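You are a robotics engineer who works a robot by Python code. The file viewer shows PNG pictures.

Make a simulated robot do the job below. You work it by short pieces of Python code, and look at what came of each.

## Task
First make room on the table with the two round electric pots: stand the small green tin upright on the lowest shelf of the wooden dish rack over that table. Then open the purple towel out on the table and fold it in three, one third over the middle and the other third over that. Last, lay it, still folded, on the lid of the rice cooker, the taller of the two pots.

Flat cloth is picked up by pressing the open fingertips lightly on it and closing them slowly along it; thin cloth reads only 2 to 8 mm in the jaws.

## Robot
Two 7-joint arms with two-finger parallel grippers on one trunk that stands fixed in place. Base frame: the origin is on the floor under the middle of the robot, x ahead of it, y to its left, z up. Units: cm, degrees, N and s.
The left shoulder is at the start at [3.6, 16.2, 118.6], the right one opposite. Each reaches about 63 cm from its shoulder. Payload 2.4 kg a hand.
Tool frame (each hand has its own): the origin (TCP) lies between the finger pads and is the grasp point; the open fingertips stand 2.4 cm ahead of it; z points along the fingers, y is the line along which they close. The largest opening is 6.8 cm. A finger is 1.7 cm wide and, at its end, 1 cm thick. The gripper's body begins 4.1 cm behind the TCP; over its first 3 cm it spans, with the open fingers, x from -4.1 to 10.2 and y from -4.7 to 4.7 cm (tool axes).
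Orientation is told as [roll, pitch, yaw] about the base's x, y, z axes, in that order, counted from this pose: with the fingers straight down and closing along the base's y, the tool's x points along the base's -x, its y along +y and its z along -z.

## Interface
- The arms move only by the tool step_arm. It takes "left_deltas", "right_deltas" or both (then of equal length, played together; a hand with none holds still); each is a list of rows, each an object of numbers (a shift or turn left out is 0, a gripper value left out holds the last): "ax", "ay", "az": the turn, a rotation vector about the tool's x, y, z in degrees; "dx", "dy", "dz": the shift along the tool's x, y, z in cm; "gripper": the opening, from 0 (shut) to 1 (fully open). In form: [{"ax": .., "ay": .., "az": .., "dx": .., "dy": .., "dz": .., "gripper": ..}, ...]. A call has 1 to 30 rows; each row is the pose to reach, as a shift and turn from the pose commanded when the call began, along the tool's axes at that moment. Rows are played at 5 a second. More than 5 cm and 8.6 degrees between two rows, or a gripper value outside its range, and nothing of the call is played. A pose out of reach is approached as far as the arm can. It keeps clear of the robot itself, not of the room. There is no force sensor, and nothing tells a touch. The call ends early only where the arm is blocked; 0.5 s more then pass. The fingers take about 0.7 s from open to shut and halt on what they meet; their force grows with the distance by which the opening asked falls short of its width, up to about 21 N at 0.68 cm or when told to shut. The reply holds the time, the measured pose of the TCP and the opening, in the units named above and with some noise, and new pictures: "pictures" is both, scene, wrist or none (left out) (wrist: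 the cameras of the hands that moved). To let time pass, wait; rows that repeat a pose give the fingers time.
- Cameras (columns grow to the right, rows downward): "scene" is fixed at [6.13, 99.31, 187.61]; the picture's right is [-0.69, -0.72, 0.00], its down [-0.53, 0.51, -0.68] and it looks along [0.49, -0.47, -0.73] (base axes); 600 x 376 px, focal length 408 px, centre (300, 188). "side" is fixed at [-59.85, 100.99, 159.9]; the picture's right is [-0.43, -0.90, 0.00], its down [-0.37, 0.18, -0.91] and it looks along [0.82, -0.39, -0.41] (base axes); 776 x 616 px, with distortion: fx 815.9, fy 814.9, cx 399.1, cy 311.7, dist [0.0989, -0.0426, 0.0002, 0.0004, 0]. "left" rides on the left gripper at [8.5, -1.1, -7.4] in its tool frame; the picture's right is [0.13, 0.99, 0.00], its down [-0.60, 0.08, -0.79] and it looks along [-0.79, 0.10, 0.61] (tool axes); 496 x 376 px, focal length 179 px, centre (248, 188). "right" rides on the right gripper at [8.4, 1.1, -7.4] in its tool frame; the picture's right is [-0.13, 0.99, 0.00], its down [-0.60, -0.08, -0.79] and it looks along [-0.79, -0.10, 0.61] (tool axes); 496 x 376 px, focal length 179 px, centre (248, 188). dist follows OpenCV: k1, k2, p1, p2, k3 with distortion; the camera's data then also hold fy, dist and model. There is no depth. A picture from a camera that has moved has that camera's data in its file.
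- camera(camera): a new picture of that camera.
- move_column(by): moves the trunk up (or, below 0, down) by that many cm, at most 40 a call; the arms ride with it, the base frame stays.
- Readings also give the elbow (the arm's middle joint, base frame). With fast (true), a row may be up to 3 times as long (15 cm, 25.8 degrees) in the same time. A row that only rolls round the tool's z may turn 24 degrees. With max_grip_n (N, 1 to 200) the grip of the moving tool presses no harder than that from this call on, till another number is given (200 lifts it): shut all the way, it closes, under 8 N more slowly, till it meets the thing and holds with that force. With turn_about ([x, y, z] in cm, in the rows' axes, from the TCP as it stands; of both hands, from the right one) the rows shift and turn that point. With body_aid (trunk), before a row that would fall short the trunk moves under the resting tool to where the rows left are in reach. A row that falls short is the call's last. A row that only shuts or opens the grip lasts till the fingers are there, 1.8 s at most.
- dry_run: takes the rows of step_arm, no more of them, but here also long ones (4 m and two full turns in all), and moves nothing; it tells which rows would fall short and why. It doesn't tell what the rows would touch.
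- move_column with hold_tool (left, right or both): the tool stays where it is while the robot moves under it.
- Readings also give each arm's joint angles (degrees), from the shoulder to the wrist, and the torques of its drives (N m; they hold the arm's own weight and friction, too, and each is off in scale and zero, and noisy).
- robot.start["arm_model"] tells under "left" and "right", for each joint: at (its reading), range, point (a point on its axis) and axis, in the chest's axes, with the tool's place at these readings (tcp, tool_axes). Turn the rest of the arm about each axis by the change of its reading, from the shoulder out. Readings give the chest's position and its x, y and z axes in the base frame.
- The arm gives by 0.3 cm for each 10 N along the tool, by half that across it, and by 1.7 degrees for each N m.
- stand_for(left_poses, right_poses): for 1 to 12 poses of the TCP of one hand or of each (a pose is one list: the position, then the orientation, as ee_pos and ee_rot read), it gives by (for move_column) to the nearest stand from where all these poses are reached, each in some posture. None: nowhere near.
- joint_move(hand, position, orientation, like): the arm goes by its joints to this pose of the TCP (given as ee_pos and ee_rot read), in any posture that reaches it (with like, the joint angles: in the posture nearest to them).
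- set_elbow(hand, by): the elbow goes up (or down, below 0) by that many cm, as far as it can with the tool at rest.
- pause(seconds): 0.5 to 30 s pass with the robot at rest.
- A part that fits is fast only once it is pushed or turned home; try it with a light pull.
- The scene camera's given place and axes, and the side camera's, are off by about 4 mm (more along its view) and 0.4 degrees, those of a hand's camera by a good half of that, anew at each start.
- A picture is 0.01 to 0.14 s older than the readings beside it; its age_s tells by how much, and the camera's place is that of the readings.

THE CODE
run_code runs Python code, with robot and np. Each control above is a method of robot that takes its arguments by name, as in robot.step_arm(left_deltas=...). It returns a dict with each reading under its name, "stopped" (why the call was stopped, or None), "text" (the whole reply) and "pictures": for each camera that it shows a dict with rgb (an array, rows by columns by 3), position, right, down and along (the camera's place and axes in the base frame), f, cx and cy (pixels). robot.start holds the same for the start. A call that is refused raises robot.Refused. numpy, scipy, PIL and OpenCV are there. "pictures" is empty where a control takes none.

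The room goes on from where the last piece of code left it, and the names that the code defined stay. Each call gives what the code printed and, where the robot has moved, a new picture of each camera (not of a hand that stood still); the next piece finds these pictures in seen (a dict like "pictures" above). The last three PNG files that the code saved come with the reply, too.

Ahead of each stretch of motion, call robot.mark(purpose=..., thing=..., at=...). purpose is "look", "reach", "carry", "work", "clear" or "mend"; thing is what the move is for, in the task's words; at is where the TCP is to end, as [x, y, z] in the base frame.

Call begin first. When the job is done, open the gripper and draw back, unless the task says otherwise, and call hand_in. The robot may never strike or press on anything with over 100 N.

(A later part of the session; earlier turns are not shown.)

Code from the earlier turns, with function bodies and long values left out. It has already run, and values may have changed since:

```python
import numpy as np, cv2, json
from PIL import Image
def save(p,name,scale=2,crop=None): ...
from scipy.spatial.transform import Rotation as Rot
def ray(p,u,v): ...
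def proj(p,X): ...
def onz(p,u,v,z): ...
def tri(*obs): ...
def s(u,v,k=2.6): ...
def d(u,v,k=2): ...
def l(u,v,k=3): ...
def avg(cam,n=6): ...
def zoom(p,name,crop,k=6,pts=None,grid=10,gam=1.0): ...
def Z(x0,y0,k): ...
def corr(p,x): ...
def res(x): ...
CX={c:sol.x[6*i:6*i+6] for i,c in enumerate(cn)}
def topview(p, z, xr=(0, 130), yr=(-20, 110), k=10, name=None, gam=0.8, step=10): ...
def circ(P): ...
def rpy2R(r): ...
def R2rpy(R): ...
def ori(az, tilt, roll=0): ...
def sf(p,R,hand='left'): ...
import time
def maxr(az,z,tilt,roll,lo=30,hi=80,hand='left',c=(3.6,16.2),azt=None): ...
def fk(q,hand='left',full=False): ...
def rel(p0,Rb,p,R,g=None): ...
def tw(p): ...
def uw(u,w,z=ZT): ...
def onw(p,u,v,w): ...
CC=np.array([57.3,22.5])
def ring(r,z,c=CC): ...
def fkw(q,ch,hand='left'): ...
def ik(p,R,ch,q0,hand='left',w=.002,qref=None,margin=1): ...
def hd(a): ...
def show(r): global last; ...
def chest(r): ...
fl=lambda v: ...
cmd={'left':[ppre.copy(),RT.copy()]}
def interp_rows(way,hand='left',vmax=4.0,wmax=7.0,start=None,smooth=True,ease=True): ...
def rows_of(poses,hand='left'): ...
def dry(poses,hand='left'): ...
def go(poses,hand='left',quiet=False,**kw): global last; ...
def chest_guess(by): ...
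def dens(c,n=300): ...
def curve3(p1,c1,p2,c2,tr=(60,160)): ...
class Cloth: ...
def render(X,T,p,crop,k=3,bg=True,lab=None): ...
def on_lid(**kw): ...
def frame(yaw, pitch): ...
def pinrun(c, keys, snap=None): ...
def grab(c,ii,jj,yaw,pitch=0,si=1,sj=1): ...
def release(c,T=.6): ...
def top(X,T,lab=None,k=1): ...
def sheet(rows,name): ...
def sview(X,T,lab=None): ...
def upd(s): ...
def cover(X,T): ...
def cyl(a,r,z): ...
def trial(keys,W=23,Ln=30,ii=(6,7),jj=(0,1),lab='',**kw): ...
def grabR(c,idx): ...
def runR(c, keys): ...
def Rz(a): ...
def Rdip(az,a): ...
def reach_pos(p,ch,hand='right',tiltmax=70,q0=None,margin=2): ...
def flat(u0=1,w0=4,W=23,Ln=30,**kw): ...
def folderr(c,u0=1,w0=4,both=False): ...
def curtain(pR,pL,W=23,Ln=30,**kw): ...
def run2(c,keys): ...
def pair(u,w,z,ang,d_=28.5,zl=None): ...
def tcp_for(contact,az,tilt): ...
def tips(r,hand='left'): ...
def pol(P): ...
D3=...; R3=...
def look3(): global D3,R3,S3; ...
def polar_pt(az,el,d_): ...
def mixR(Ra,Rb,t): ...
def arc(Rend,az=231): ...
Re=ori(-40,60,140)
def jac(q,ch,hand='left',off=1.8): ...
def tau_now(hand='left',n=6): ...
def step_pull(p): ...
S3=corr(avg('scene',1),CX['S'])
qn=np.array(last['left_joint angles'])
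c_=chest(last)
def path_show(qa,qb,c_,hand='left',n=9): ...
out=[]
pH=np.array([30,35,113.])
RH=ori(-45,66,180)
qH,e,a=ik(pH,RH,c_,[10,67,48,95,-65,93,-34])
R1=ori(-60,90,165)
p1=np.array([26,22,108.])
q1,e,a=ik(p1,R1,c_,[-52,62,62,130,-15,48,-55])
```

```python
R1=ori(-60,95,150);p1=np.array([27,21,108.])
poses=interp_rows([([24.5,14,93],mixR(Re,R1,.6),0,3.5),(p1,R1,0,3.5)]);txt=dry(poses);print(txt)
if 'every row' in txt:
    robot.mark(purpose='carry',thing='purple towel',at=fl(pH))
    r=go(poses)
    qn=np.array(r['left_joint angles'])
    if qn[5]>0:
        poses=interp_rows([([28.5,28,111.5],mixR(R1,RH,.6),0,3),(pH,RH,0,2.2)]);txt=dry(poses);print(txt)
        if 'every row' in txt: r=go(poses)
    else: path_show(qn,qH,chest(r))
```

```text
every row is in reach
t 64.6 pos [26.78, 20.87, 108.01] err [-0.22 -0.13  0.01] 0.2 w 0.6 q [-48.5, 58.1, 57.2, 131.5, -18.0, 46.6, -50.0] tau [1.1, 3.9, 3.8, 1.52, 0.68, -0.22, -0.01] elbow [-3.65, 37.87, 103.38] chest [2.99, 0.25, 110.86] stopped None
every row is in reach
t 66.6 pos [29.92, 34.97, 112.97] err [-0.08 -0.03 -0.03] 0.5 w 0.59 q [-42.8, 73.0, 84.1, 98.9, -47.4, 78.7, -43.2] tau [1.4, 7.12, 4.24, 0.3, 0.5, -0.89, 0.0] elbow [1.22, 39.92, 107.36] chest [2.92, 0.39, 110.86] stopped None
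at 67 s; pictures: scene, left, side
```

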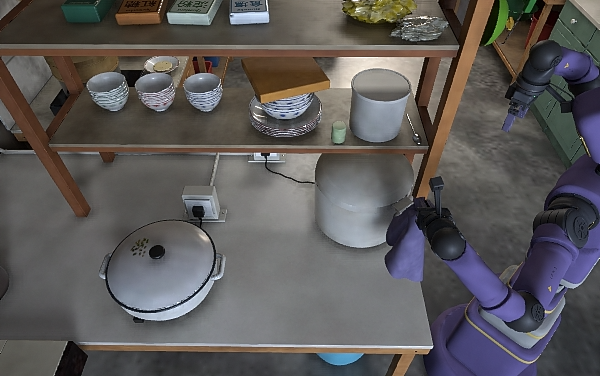

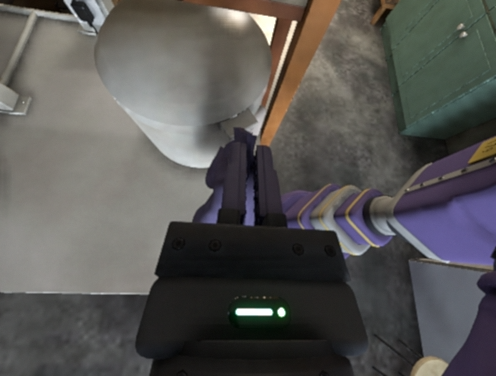

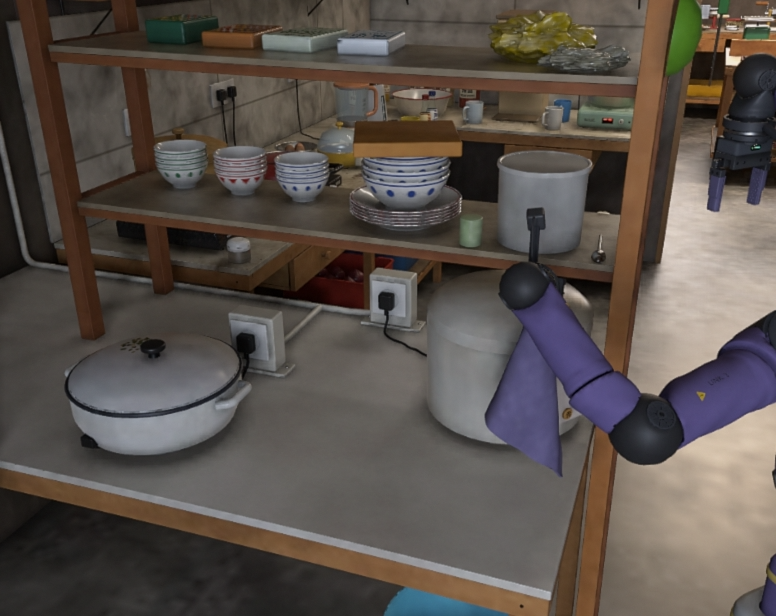

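```python
time.sleep(3);look3();L3=corr(avg('left',3),CX['L'])
zoom(S3,'a.png',(370,180,460,295),10,gam=.6)
zoom(D3,'b.png',(470,290,600,490),6,gam=.6)
zoom(R3,'c.png',(340,0,496,130),9,gam=.7)
```

```text
at 72 s; pictures: a.png, b.png, c.png
```

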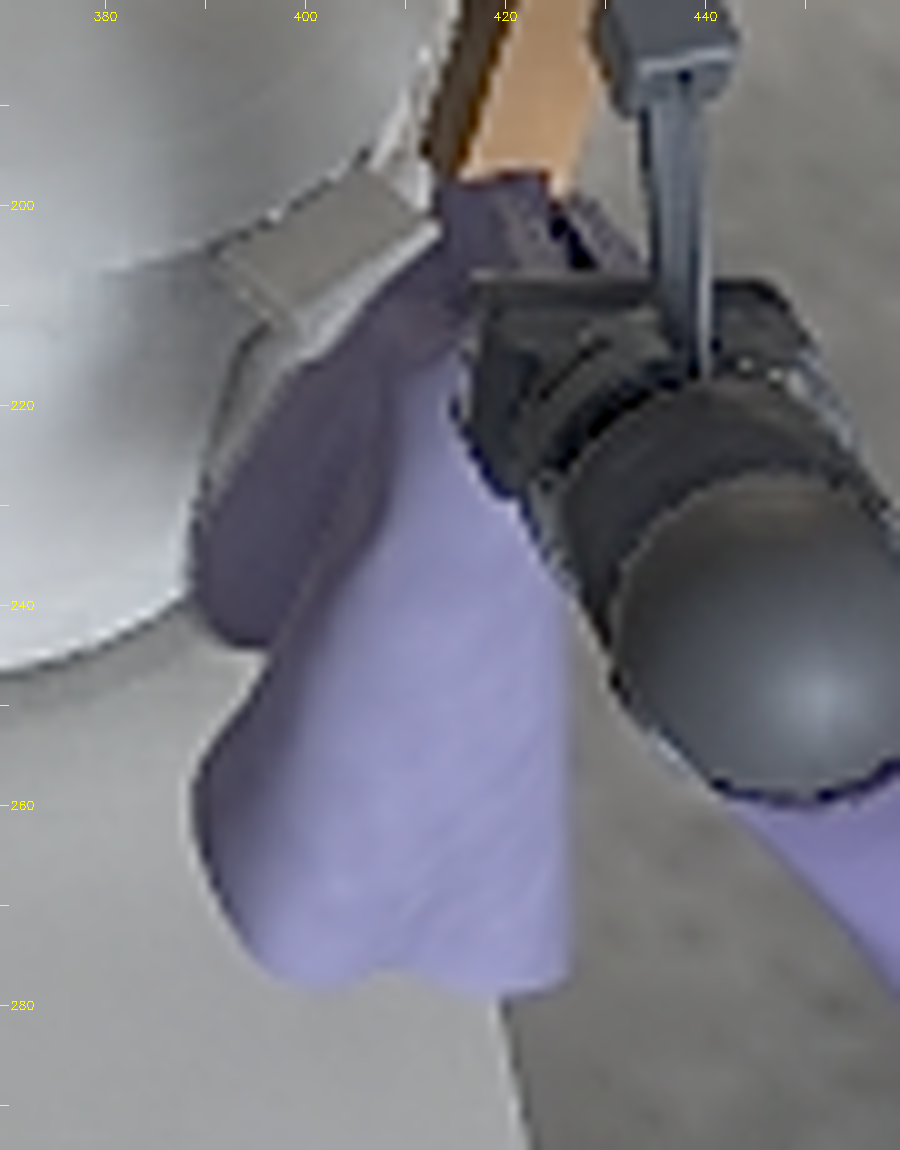

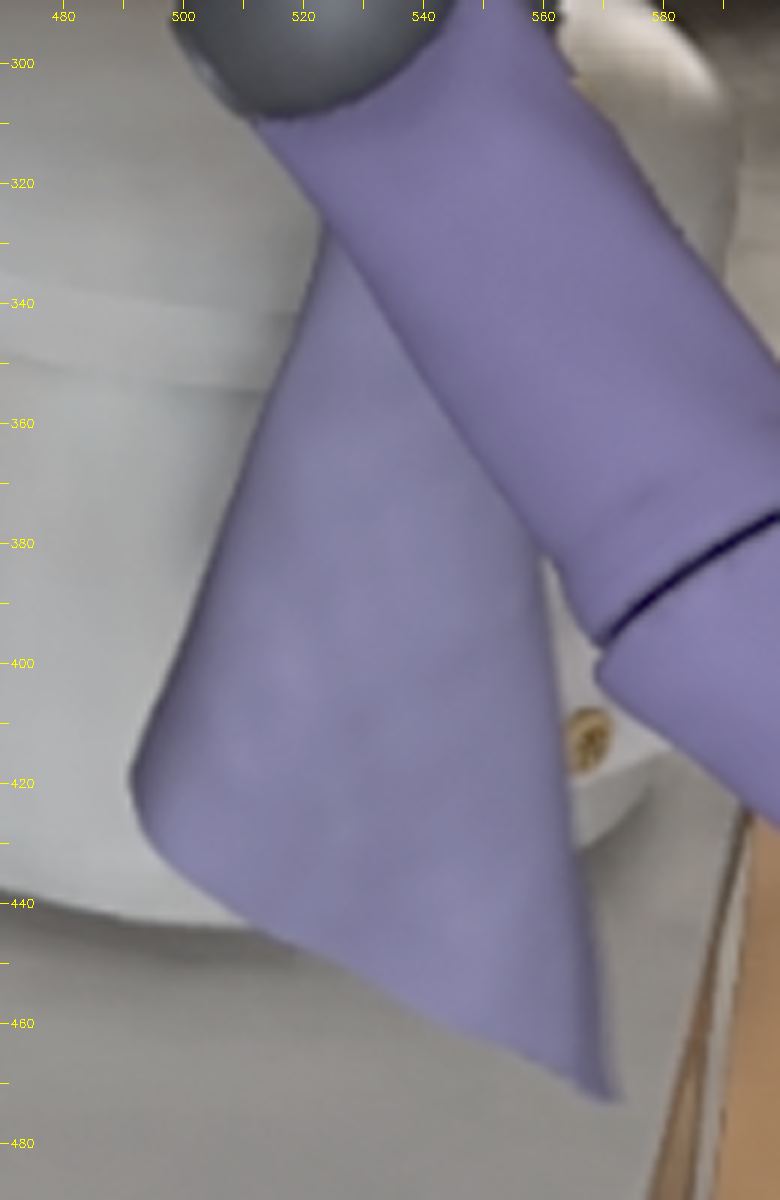

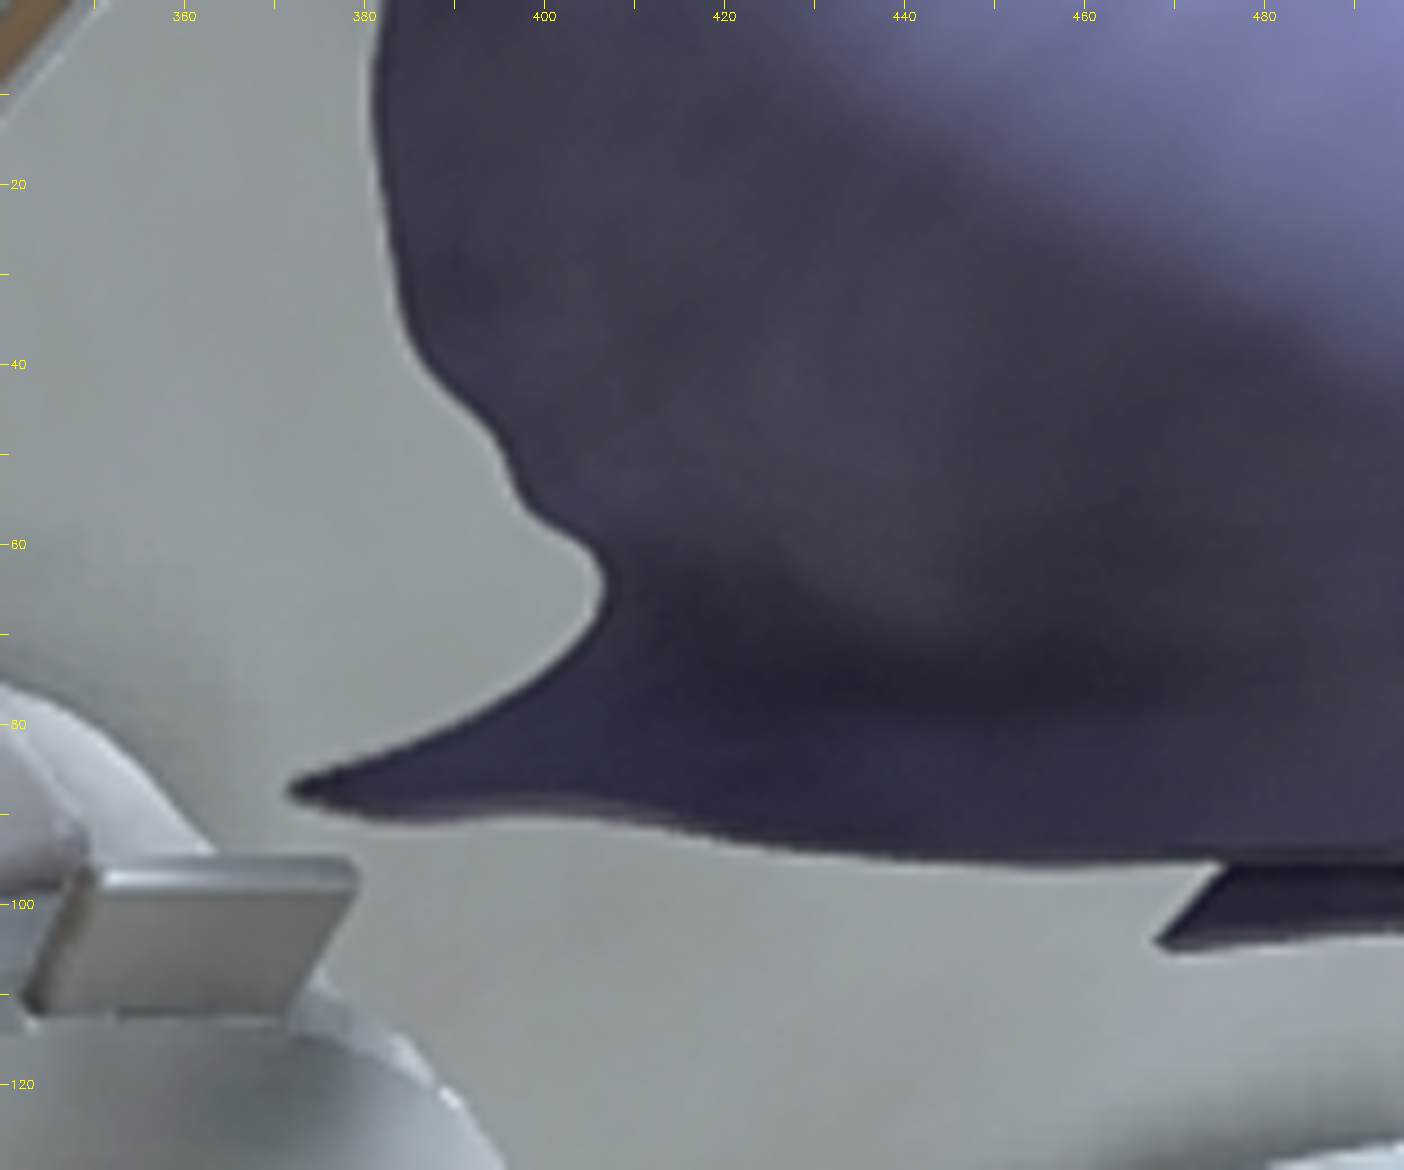

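```python
sN=Z(370,180,10);dN=Z(470,290,6);rN=Z(340,0,9)
print('D',tri((S3,*sN(567,985)),(D3,*dN(622,1102))))
print('C?',tri((S3,*sN(283,370)),(R3,*rN(285,790))))
o,dd=ray(R3,*rN(285,790));g_=cmd['left'][0]+1.8*RH[:,2]
for t_ in np.arange(42,56,2):
    P=o+t_*dd;print(P,round(np.linalg.norm(P-g_),1),(proj(S3,P)-[370,180])*10,(proj(D3,P)-[470,290])*6,proj(L3,P))
zoom(L3,'a.png',(170,100,320,250),8,gam=.6)
Image.fromarray(cv2.resize(R3['rgb'],None,fx=2.5,fy=2.5)).save('b.png')
```

```text
D (array([23.74, 31.77, 83.85]), [0.41, 0.41])
C? (array([39.04, 27.72, 93.89]), [0.4, 0.4])
[36.13 24.8  98.72] 17.0 [[467.11 276.7 ]] [[589.72 345.5 ]] [[260.04 134.65]]
[36.94 25.74 97.14] 18.1 [[413.13 314.  ]] [[538.9  390.96]] [[250.87 139.37]]
[37.74 26.67 95.57] 19.3 [[360.17 350.59]] [[488.85 435.77]] [[242.5  143.67]]
[38.55 27.61 93.99] 20.7 [[308.2 386.5]] [[439.55 479.95]] [[234.85 147.62]]
[39.35 28.54 92.42] 22.1 [[257.2  421.73]] [[390.99 523.5 ]] [[227.81 151.24]]
[40.15 29.48 90.84] 23.6 [[207.14 456.32]] [[343.14 566.46]] [[221.33 154.57]]
[40.96 30.41 89.27] 25.2 [[157.99 490.28]] [[295.98 608.83]] [[215.33 157.66]]
at 72 s; pictures: a.png, b.png
```

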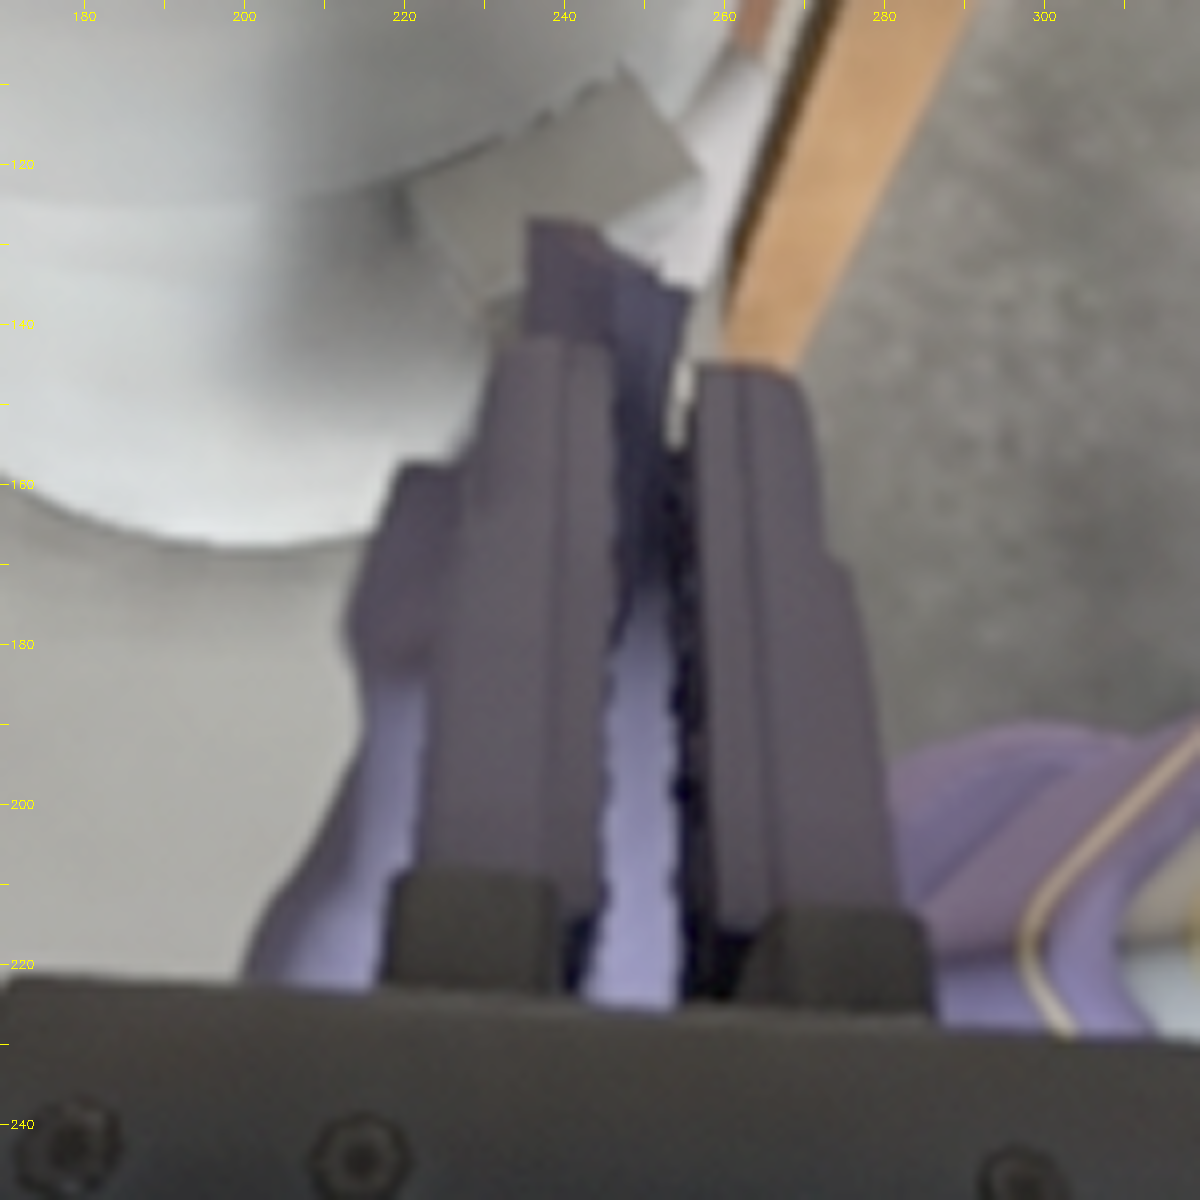

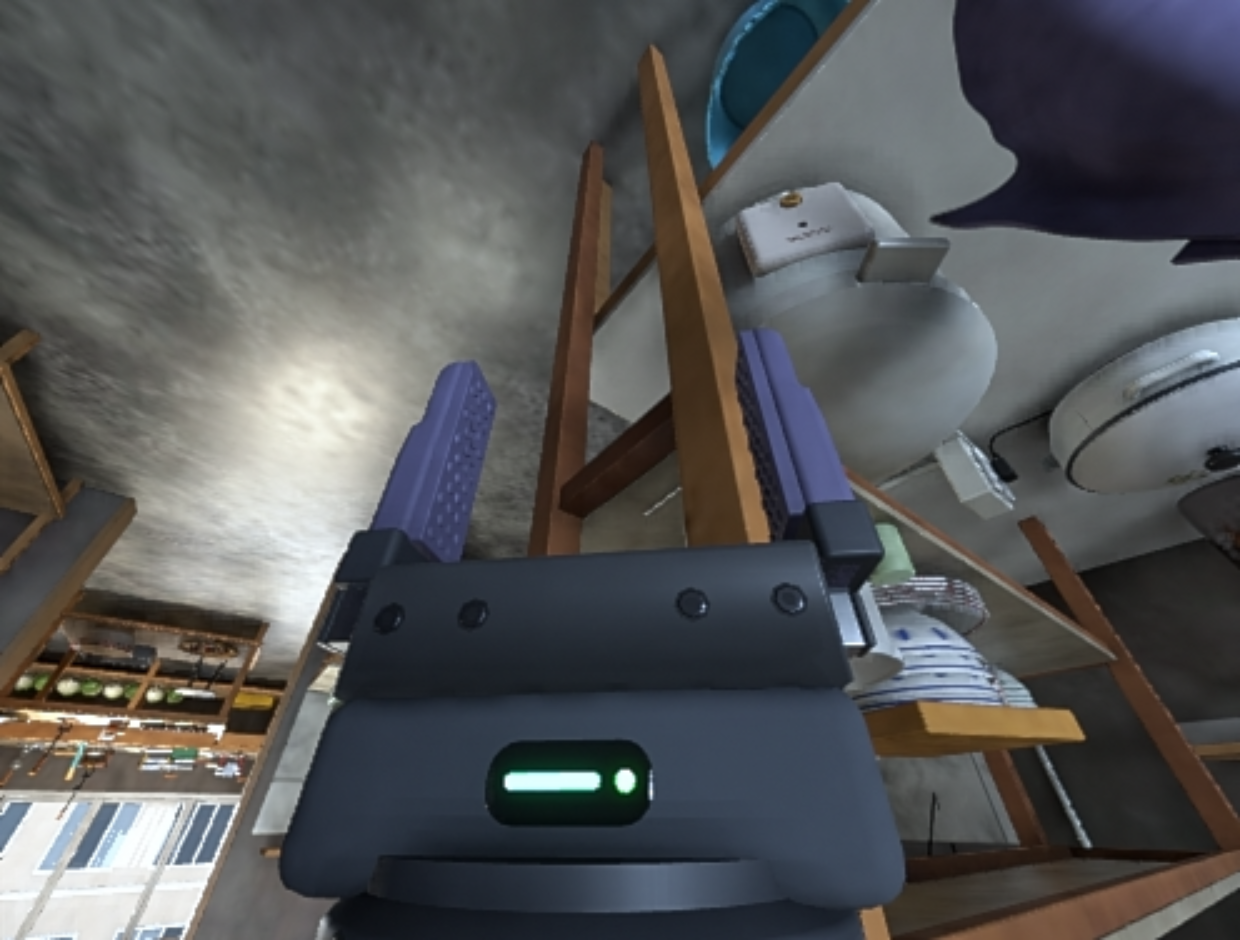

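```python
c_=chest(last);qr=np.array(last['right_joint angles'])
cmd['right']=[np.array(last['right_ee_pos']),rpy2R(last['right_ee_rot'])];print(cmd['right'][0],qr)
pH2=np.array([28,35,113.5]);RH2=ori(-82,66,180)
print(dry(interp_rows([(pH2,RH2,0,2.)])))
pR=np.array([28.5,15.5,95.]);RR_=ori(82,80,180)
for q0 in [[60,0,-60,90,0,30,0],[80,0,-80,80,-20,30,0],[45,10,-50,90,40,40,0]]:
    q,e,a=ik(pR,RR_,c_,q0,'right');print(q.round(),round(e,2),fkw(q,c_,'right')[2][3])
q,e,a=ik(pR,RR_,c_,[80,0,-80,80,-20,30,0],'right');path_show(qr,q,c_,'right')
poses=interp_rows([([27,8,110],mixR(cmd['right'][1],RR_,.55),1,3),(pR,RR_,1,3)],'right',wmax=8.3);print(len(poses),dry(poses,'right'))
```

```text
[ 27.49   3.56 124.33] [ 149.     1.5  -89.6   59.8  -41.5  114.9 -110. ]
every row is in reach
[  38.   16.  -61.  114. -124.   34.  -17.] 0.0 [ 18.15 -20.34  91.35]
[  89.   18. -115.  114.  -47.  -22.  -56.] 0.0 [ 27.73 -21.03 106.74]
[  34.   13.  -57.  114. -123.   38.  -21.] 0.0 [ 16.95 -19.46  90.4 ]
  0.0 tcp [ 27.   3. 124.] z [ 0.  0. -1.] x [-1.  0. -0.] elb [ 19. -14. 130.] wr [ 27.   3. 141.]
  0.12 tcp [ 30.   7. 120.] z [-0.02  0.18 -0.98] x [-0.99  0.12  0.04] elb [ 21. -15. 128.] wr [ 31.   4. 136.]
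  0.25 tcp [ 33.   9. 115.] z [-0.05  0.35 -0.94] x [-0.96  0.23  0.14] elb [ 24. -16. 125.] wr [ 33.   4. 130.]
  0.38 tcp [ 34.  12. 110.] z [-0.08  0.51 -0.85] x [-0.91  0.32  0.27] elb [ 25. -17. 123.] wr [ 35.   3. 124.]
  0.5 tcp [ 34.  14. 106.] z [-0.09  0.66 -0.74] x [-0.81  0.39  0.44] elb [ 27. -17. 120.] wr [ 35.   3. 118.]
  0.62 tcp [ 33.  15. 102.] z [-0.09  0.79 -0.61] x [-0.67  0.41  0.63] elb [ 28. -18. 116.] wr [ 35.   2. 112.]
  0.75 tcp [32. 16. 99.] z [-0.06  0.89 -0.46] x [-0.47  0.38  0.8 ] elb [ 28. -19. 113.] wr [ 33.   2. 107.]
  0.88 tcp [30. 16. 97.] z [ 0.02  0.95 -0.31] x [-0.24  0.3   0.92] elb [ 28. -20. 110.] wr [ 30.   0. 102.]
  1.0 tcp [29. 16. 95.] z [ 0.14  0.98 -0.17] x [0.02 0.17 0.98] elb [ 28. -21. 107.] wr [26. -1. 98.]
15 every row is in reach
at 74 s; pictures: scene, side
```

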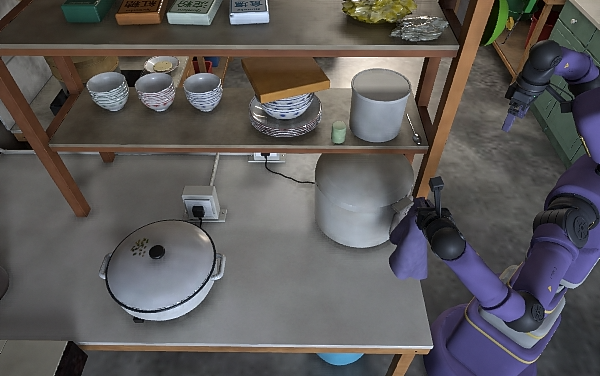

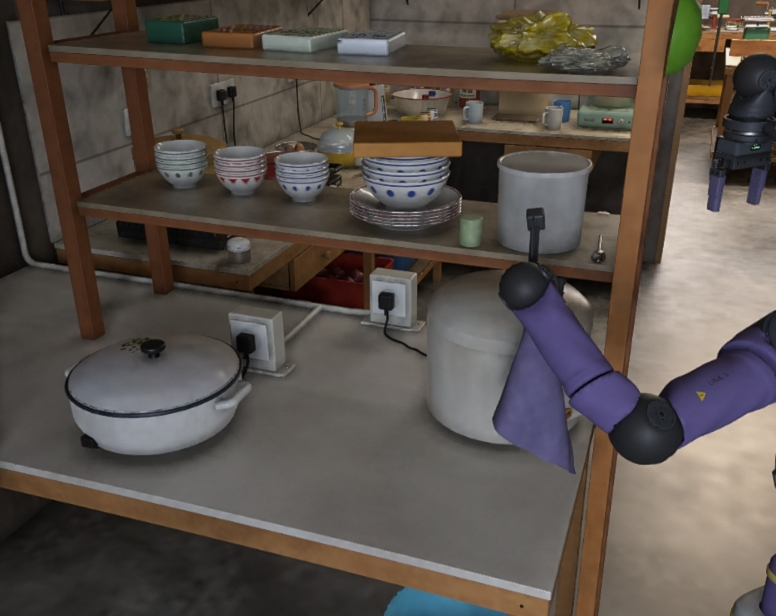

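```python
def go2(pl,pr,**kw):
    global last
    n=max(len(pl),len(pr));pl=pl+[pl[-1]]*(n-len(pl));pr=pr+[pr[-1]]*(n-len(pr))
    for i in range(0,n,30):
        a,b=pl[i:i+30],pr[i:i+30]
        r=robot.step_arm(left_deltas=rows_of(a,'left'),right_deltas=rows_of(b,'right'),**kw);last=r
        for h,part in(('left',a),('right',b)):
            cmd[h]=[np.array(part[-1][0],float),part[-1][1]]
            ea=np.degrees(Rot.from_matrix(rpy2R(r[h+'_ee_rot']).T@cmd[h][1]).magnitude())
            print(h,'t',r['clock'],'pos',r[h+'_ee_pos'],'err',np.array(r[h+'_ee_pos'])-cmd[h][0],round(ea,1),'w',r[h+'_gripper_width'],'q',r[h+'_joint angles'],'tau',r[h+'_joint torques'],'elbow',r[h+'_elbow'])
        if r['stopped'] or 'short' in r['text']: print(r['text']);return r
    return r
def dry2(pl,pr):
    n=max(len(pl),len(pr));pl=pl+[pl[-1]]*(n-len(pl));pr=pr+[pr[-1]]*(n-len(pr))
    if n>30:
        ix=[int(round(i)) for i in np.linspace(0,n-1,30)];pl=[pl[i] for i in ix];pr=[pr[i] for i in ix]
    return robot.dry_run(left_deltas=rows_of(pl,'left'),right_deltas=rows_of(pr,'right'))['text']
def keys_n(way,n,hand,ease=True):
    """resample a way into n rows with gentle start and stop"""
    fine=interp_rows([tuple(w[:3])+(w[3]/8,) if len(w)>3 else w for w in way],hand,vmax=.5,wmax=1.0)
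    t_=np.linspace(0,1,n+1)[1:]
    if ease: t_=t_-.6*np.sin(2*np.pi*t_)/(2*np.pi)
    return [fine[max(0,int(round(x*len(fine)))-1)] for x in t_]
pr=interp_rows([([27,8,110],mixR(cmd['right'][1],RR_,.55),1,3),(pR,RR_,1,3)],'right',wmax=8.3)
later=[(np.array([30,26.,94]),ori(85,88,180),None),(np.array([24,29.,99]),ori(92,75,180),None),(uw(-3,12,98),ori(98,75,180),None),(uw(-1,20,88),ori(85,62,180),None),(uw(2,30,78),ori(62,50,180),None)]
print(dry(pr+later,'right'))
pl=keys_n([(pH2,RH2,0,2.)],len(pr),'left')
txt=dry2(pl,pr);print(txt)
```

```text
every row is in reach
every row is in reach
at 74 s; pictures: scene, side
```

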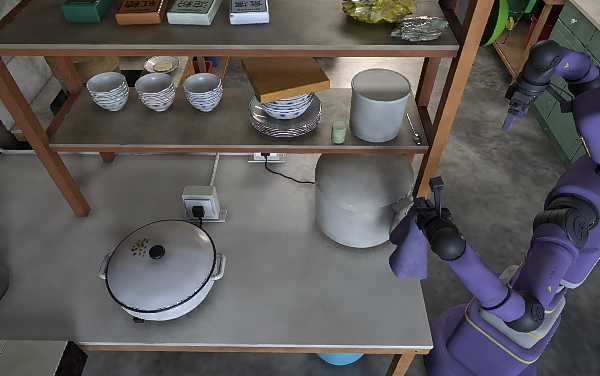

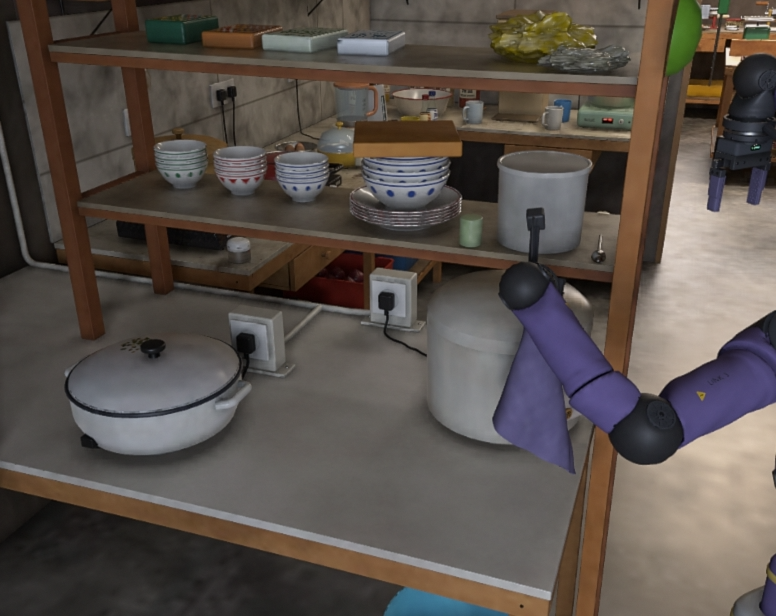

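```python
robot.mark(purpose='reach',thing='purple towel',at=fl(pR))
r=go2(pl,pr)
time.sleep(3)
def snap(cam): return corr(avg(cam,1),CX[{'scene':'S','side':'D','left':'L','right':'R'}[cam]])
R3=snap('right');S3=snap('scene');D3=snap('side')
zoom(S3,'a.png',(385,170,475,295),9,gam=.6)
zoom(D3,'b.png',(490,290,650,490),6,gam=.6)
zoom(R3,'c.png',(110,0,400,230),5,gam=.7)
```

```text
left t 77.9 pos [28.01, 34.98, 113.33] err [ 0.01 -0.02 -0.17] 0.3 w 0.59 q [-42.7, 91.2, 73.4, 69.9, -26.5, 110.4, -72.6] tau [2.98, 6.88, 4.15, 0.45, 0.74, -0.29, 0.05] elbow [7.37, 40.11, 112.01]
right t 77.9 pos [28.51, 15.43, 94.97] err [ 0.01 -0.07 -0.03] 0.2 w 6.77 q [87.6, 18.6, -113.3, 115.4, -43.0, -21.5, -61.2] tau [7.28, -0.63, 2.88, 1.05, -0.36, -0.35, 0.01] elbow [27.51, -21.44, 106.09]
at 80 s; pictures: scene, right, left, side, a.png, b.png, c.png
```

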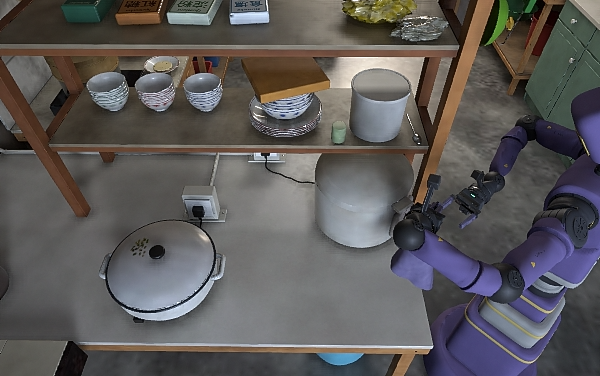

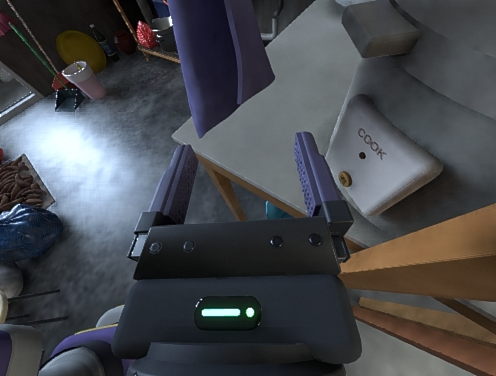

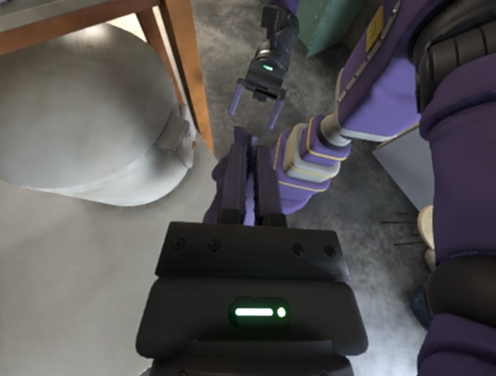

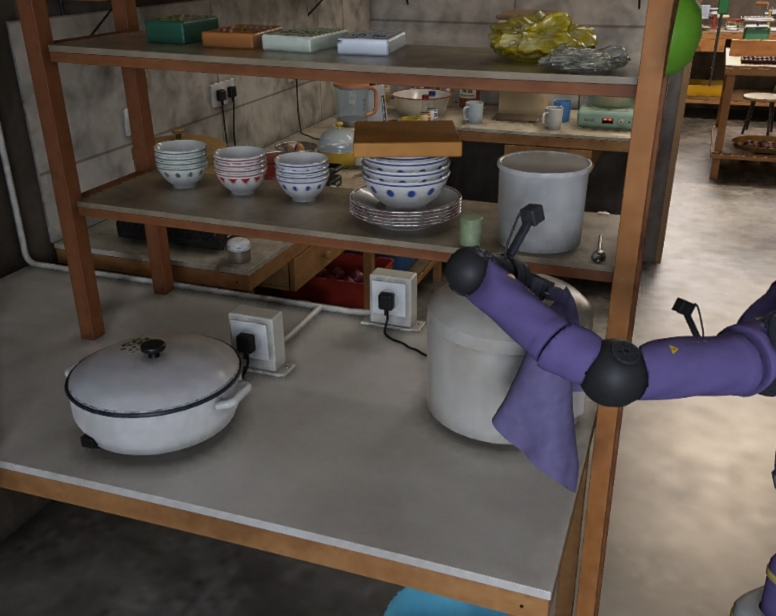

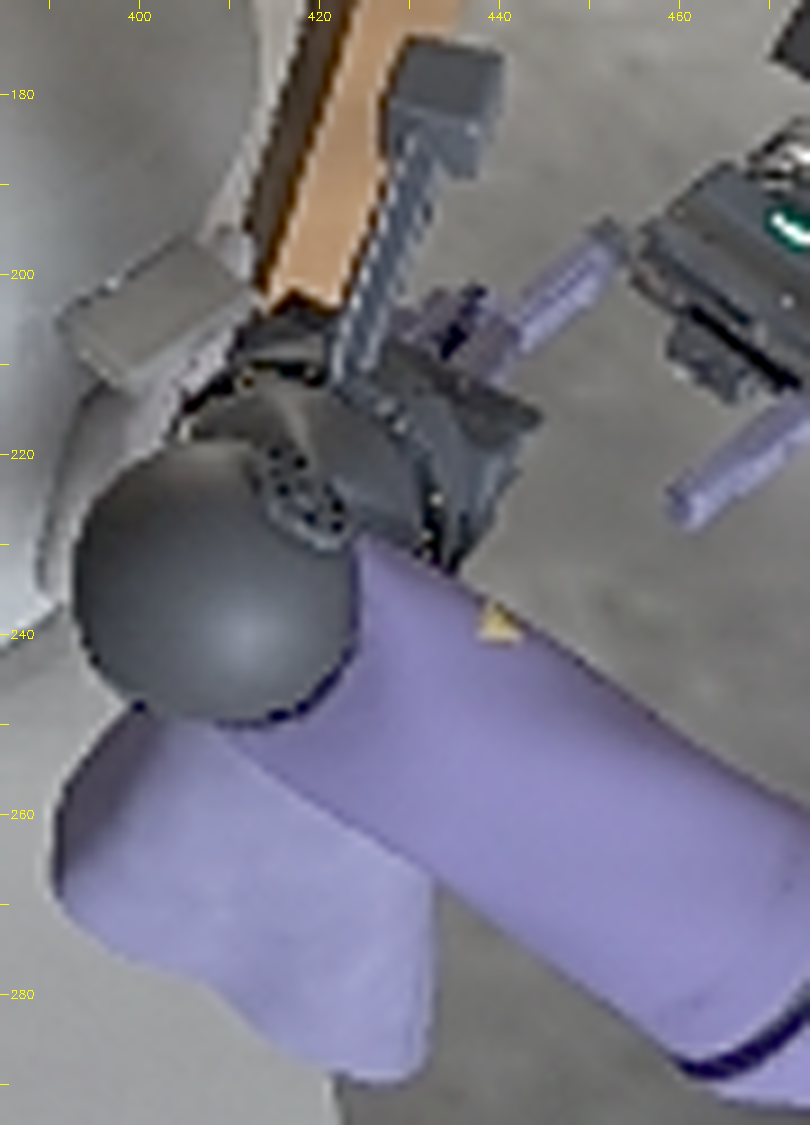

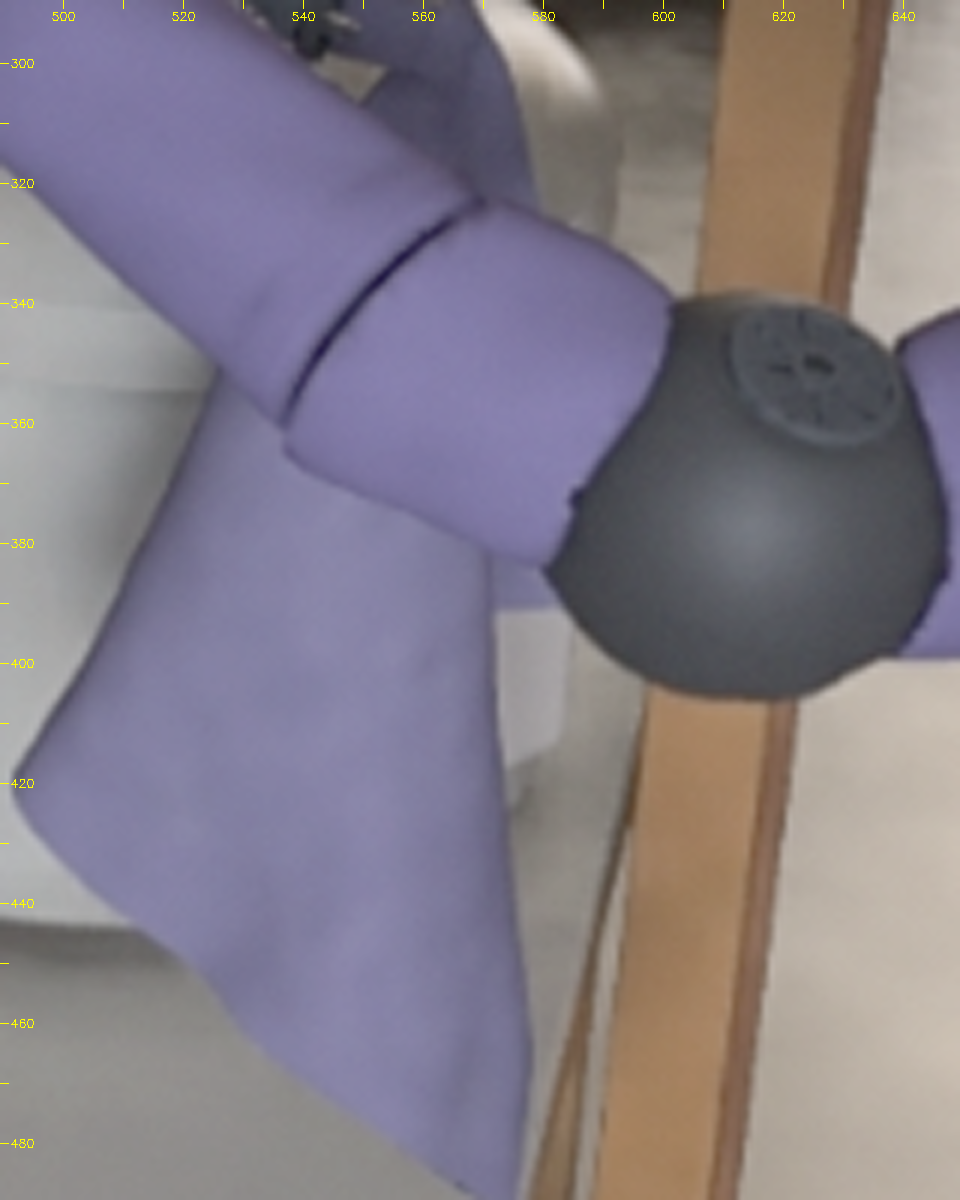

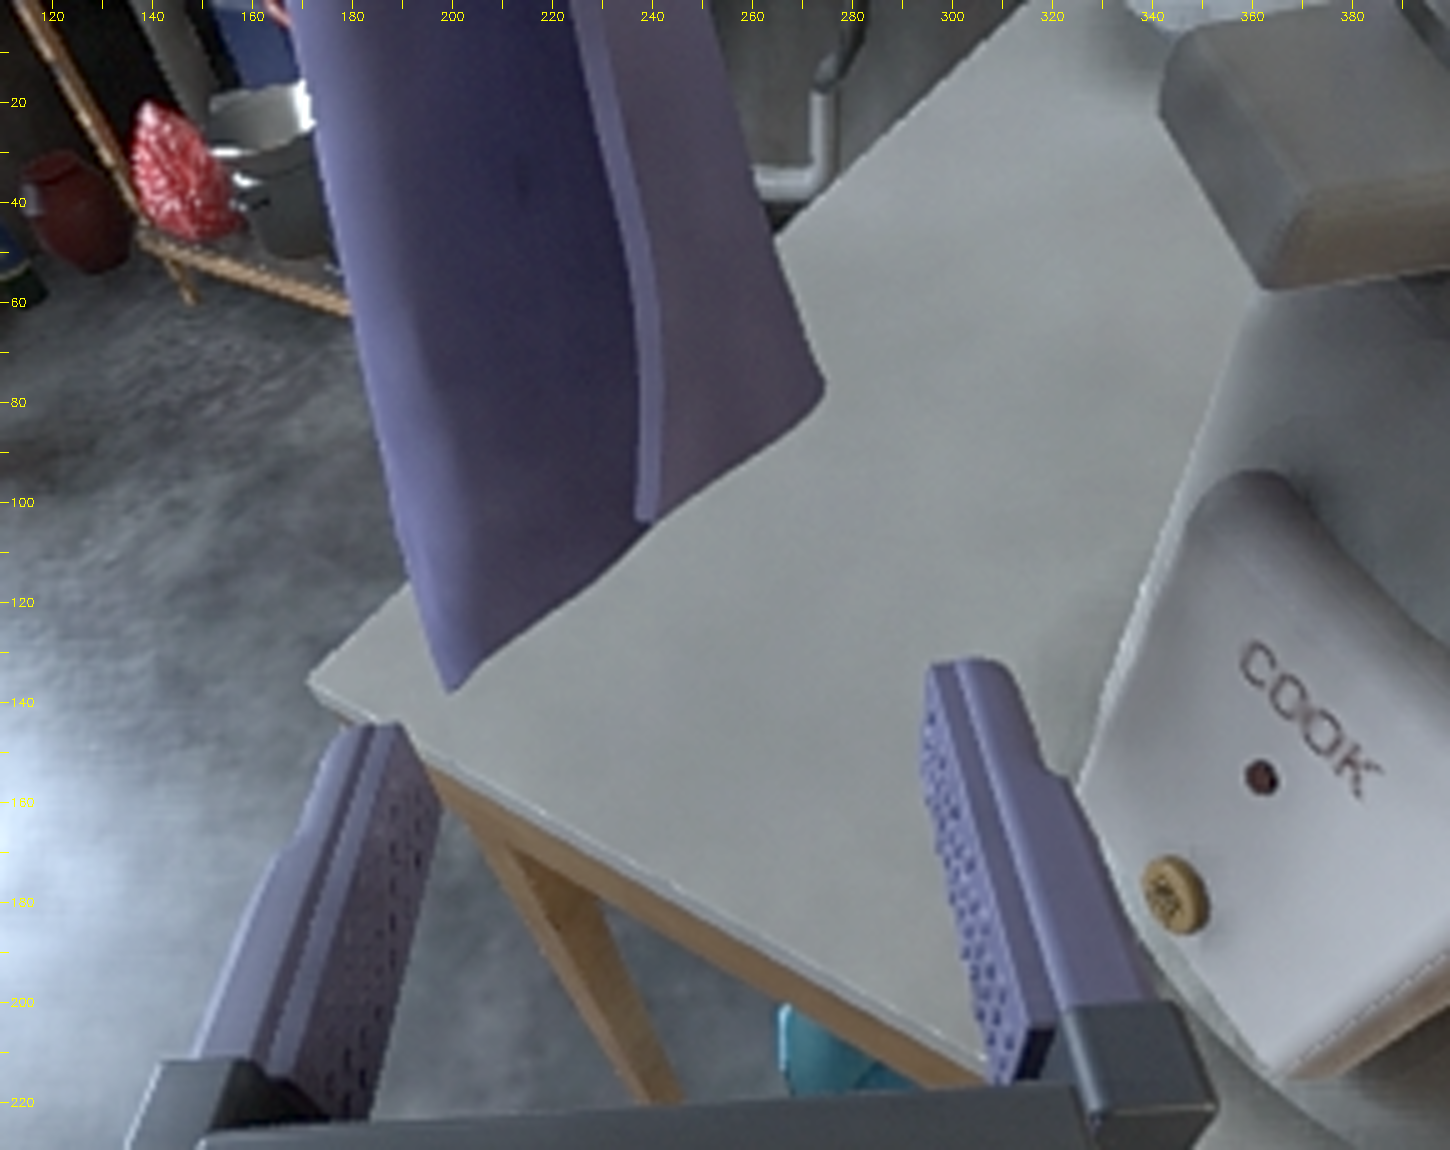

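```python
g_=cmd['left'][0]+1.8*RH2[:,2]
o,dd=ray(R3,110+646/5,522/5)
L3=snap('left')
for t_ in np.arange(17,26,1.):
    P=o+t_*dd;print(t_,P,round(np.linalg.norm(P-g_),1),proj(D3,P),proj(S3,P),proj(L3,P),RR_.T@(P-pR))
ims=[]
for i in range(8):
    p=snap('right');ims.append(zoom(p,None,(190,20,290,140),3,gam=.7))
Image.fromarray(np.vstack([np.hstack(ims[:4]),np.hstack(ims[4:])])).save('a.png')
zoom(L3,'b.png',(190,70,320,230),7,gam=.6)
```

```text
17.0 [29.18 23.05 94.28] 21.2 [[601.43 388.29]] [[437.47 227.78]] [[242.49 144.3 ]] [ 0.61 -0.38  7.58]
18.0 [29.19 23.85 93.68] 21.3 [[596.93 392.61]] [[435.37 230.61]] [[241.31 149.66]] [ 0.16 -0.48  8.46]
19.0 [29.19 24.65 93.09] 21.5 [[592.42 396.92]] [[433.26 233.43]] [[240.16 154.9 ]] [-0.29 -0.59  9.35]
20.0 [29.2  25.45 92.49] 21.8 [[587.91 401.24]] [[431.16 236.26]] [[239.04 160.02]] [-0.75 -0.69 10.24]
21.0 [29.2  26.25 91.89] 22.1 [[583.41 405.57]] [[429.06 239.08]] [[237.94 165.04]] [-1.2  -0.8  11.12]
22.0 [29.21 27.05 91.29] 22.4 [[578.9  409.89]] [[426.96 241.89]] [[236.87 169.94]] [-1.65 -0.91 12.01]
23.0 [29.21 27.85 90.69] 22.8 [[574.39 414.23]] [[424.87 244.71]] [[235.81 174.74]] [-2.1  -1.01 12.89]
24.0 [29.22 28.65 90.09] 23.2 [[569.88 418.56]] [[422.77 247.52]] [[234.78 179.43]] [-2.55 -1.12 13.78]
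25.0 [29.23 29.46 89.5 ] 23.6 [[565.36 422.9 ]] [[420.68 250.32]] [[233.78 184.03]] [-3.   -1.22 14.67]
at 80 s; pictures: a.png, b.png
```

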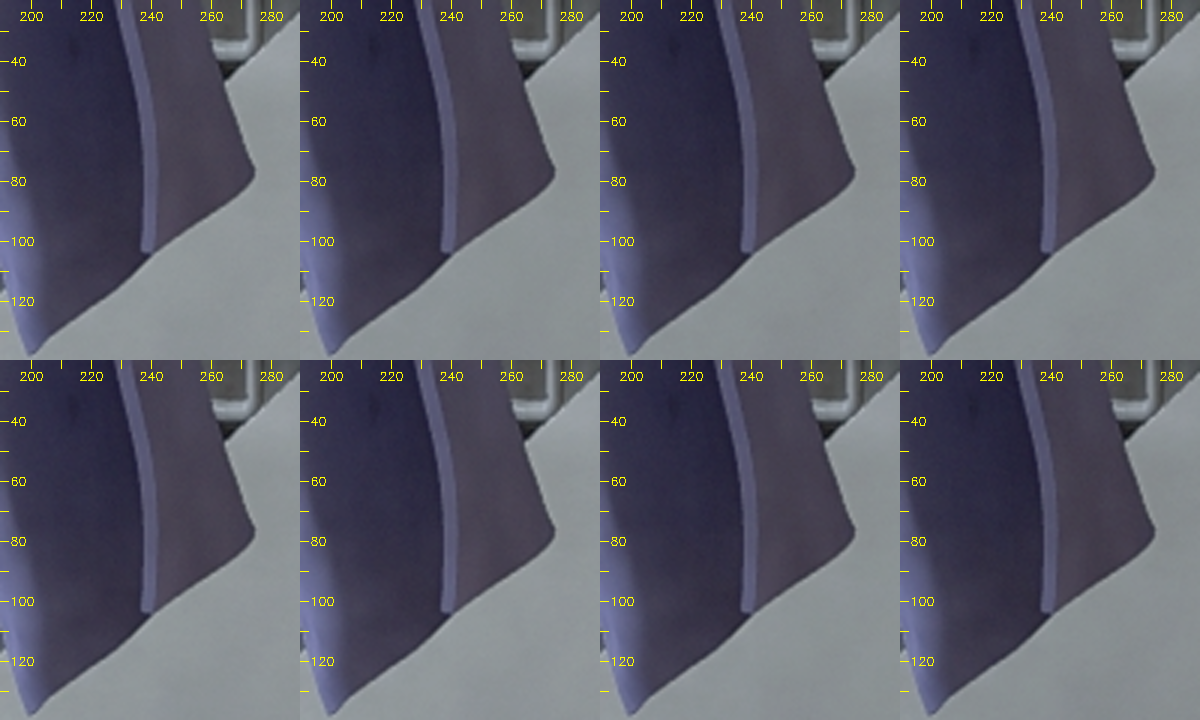

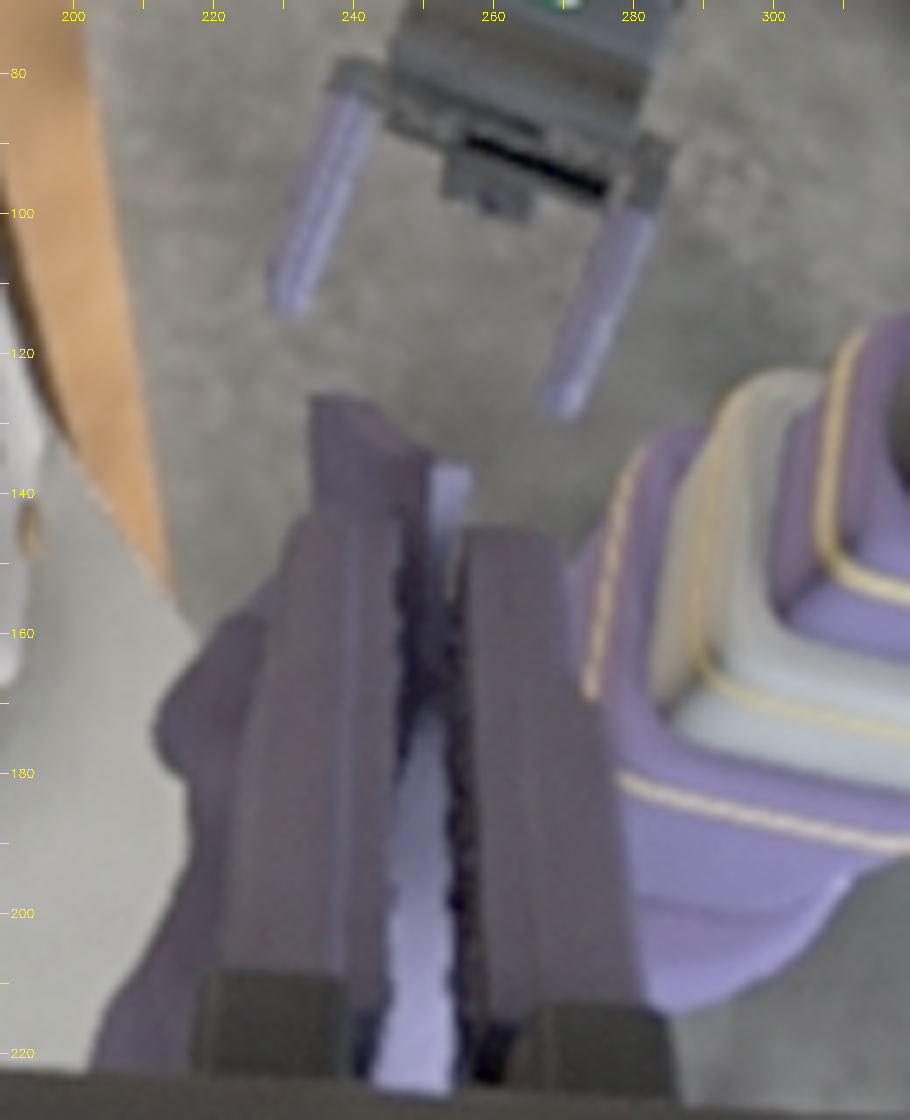

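```python
RC=ori(87,88,180);pC=np.array([29.2,23.9,95.0])
poses=interp_rows([(pC,RC,.6,1.7)],'right');poses=[(p,R,g) for (p,R,_),g in zip(poses,np.linspace(1,.55,len(poses)))]
robot.mark(purpose='reach',thing='purple towel',at=fl(pC))
r=go(poses,'right')
R4=snap('right');zoom(R4,'a.png',(140,30,360,240),5,gam=.7)
```

```text
t 81.8 pos [29.12, 23.87, 95.17] err [-0.08 -0.03  0.17] 0.1 w 3.7 q [65.4, 3.2, -92.0, 90.7, -62.5, -2.1, -58.1] tau [7.36, -1.79, 2.87, 1.58, -0.1, -0.38, 0.06] elbow [24.87, -14.8, 98.38] chest [2.94, 0.28, 110.83] stopped None
at 82 s; pictures: scene, right, side, a.png
```

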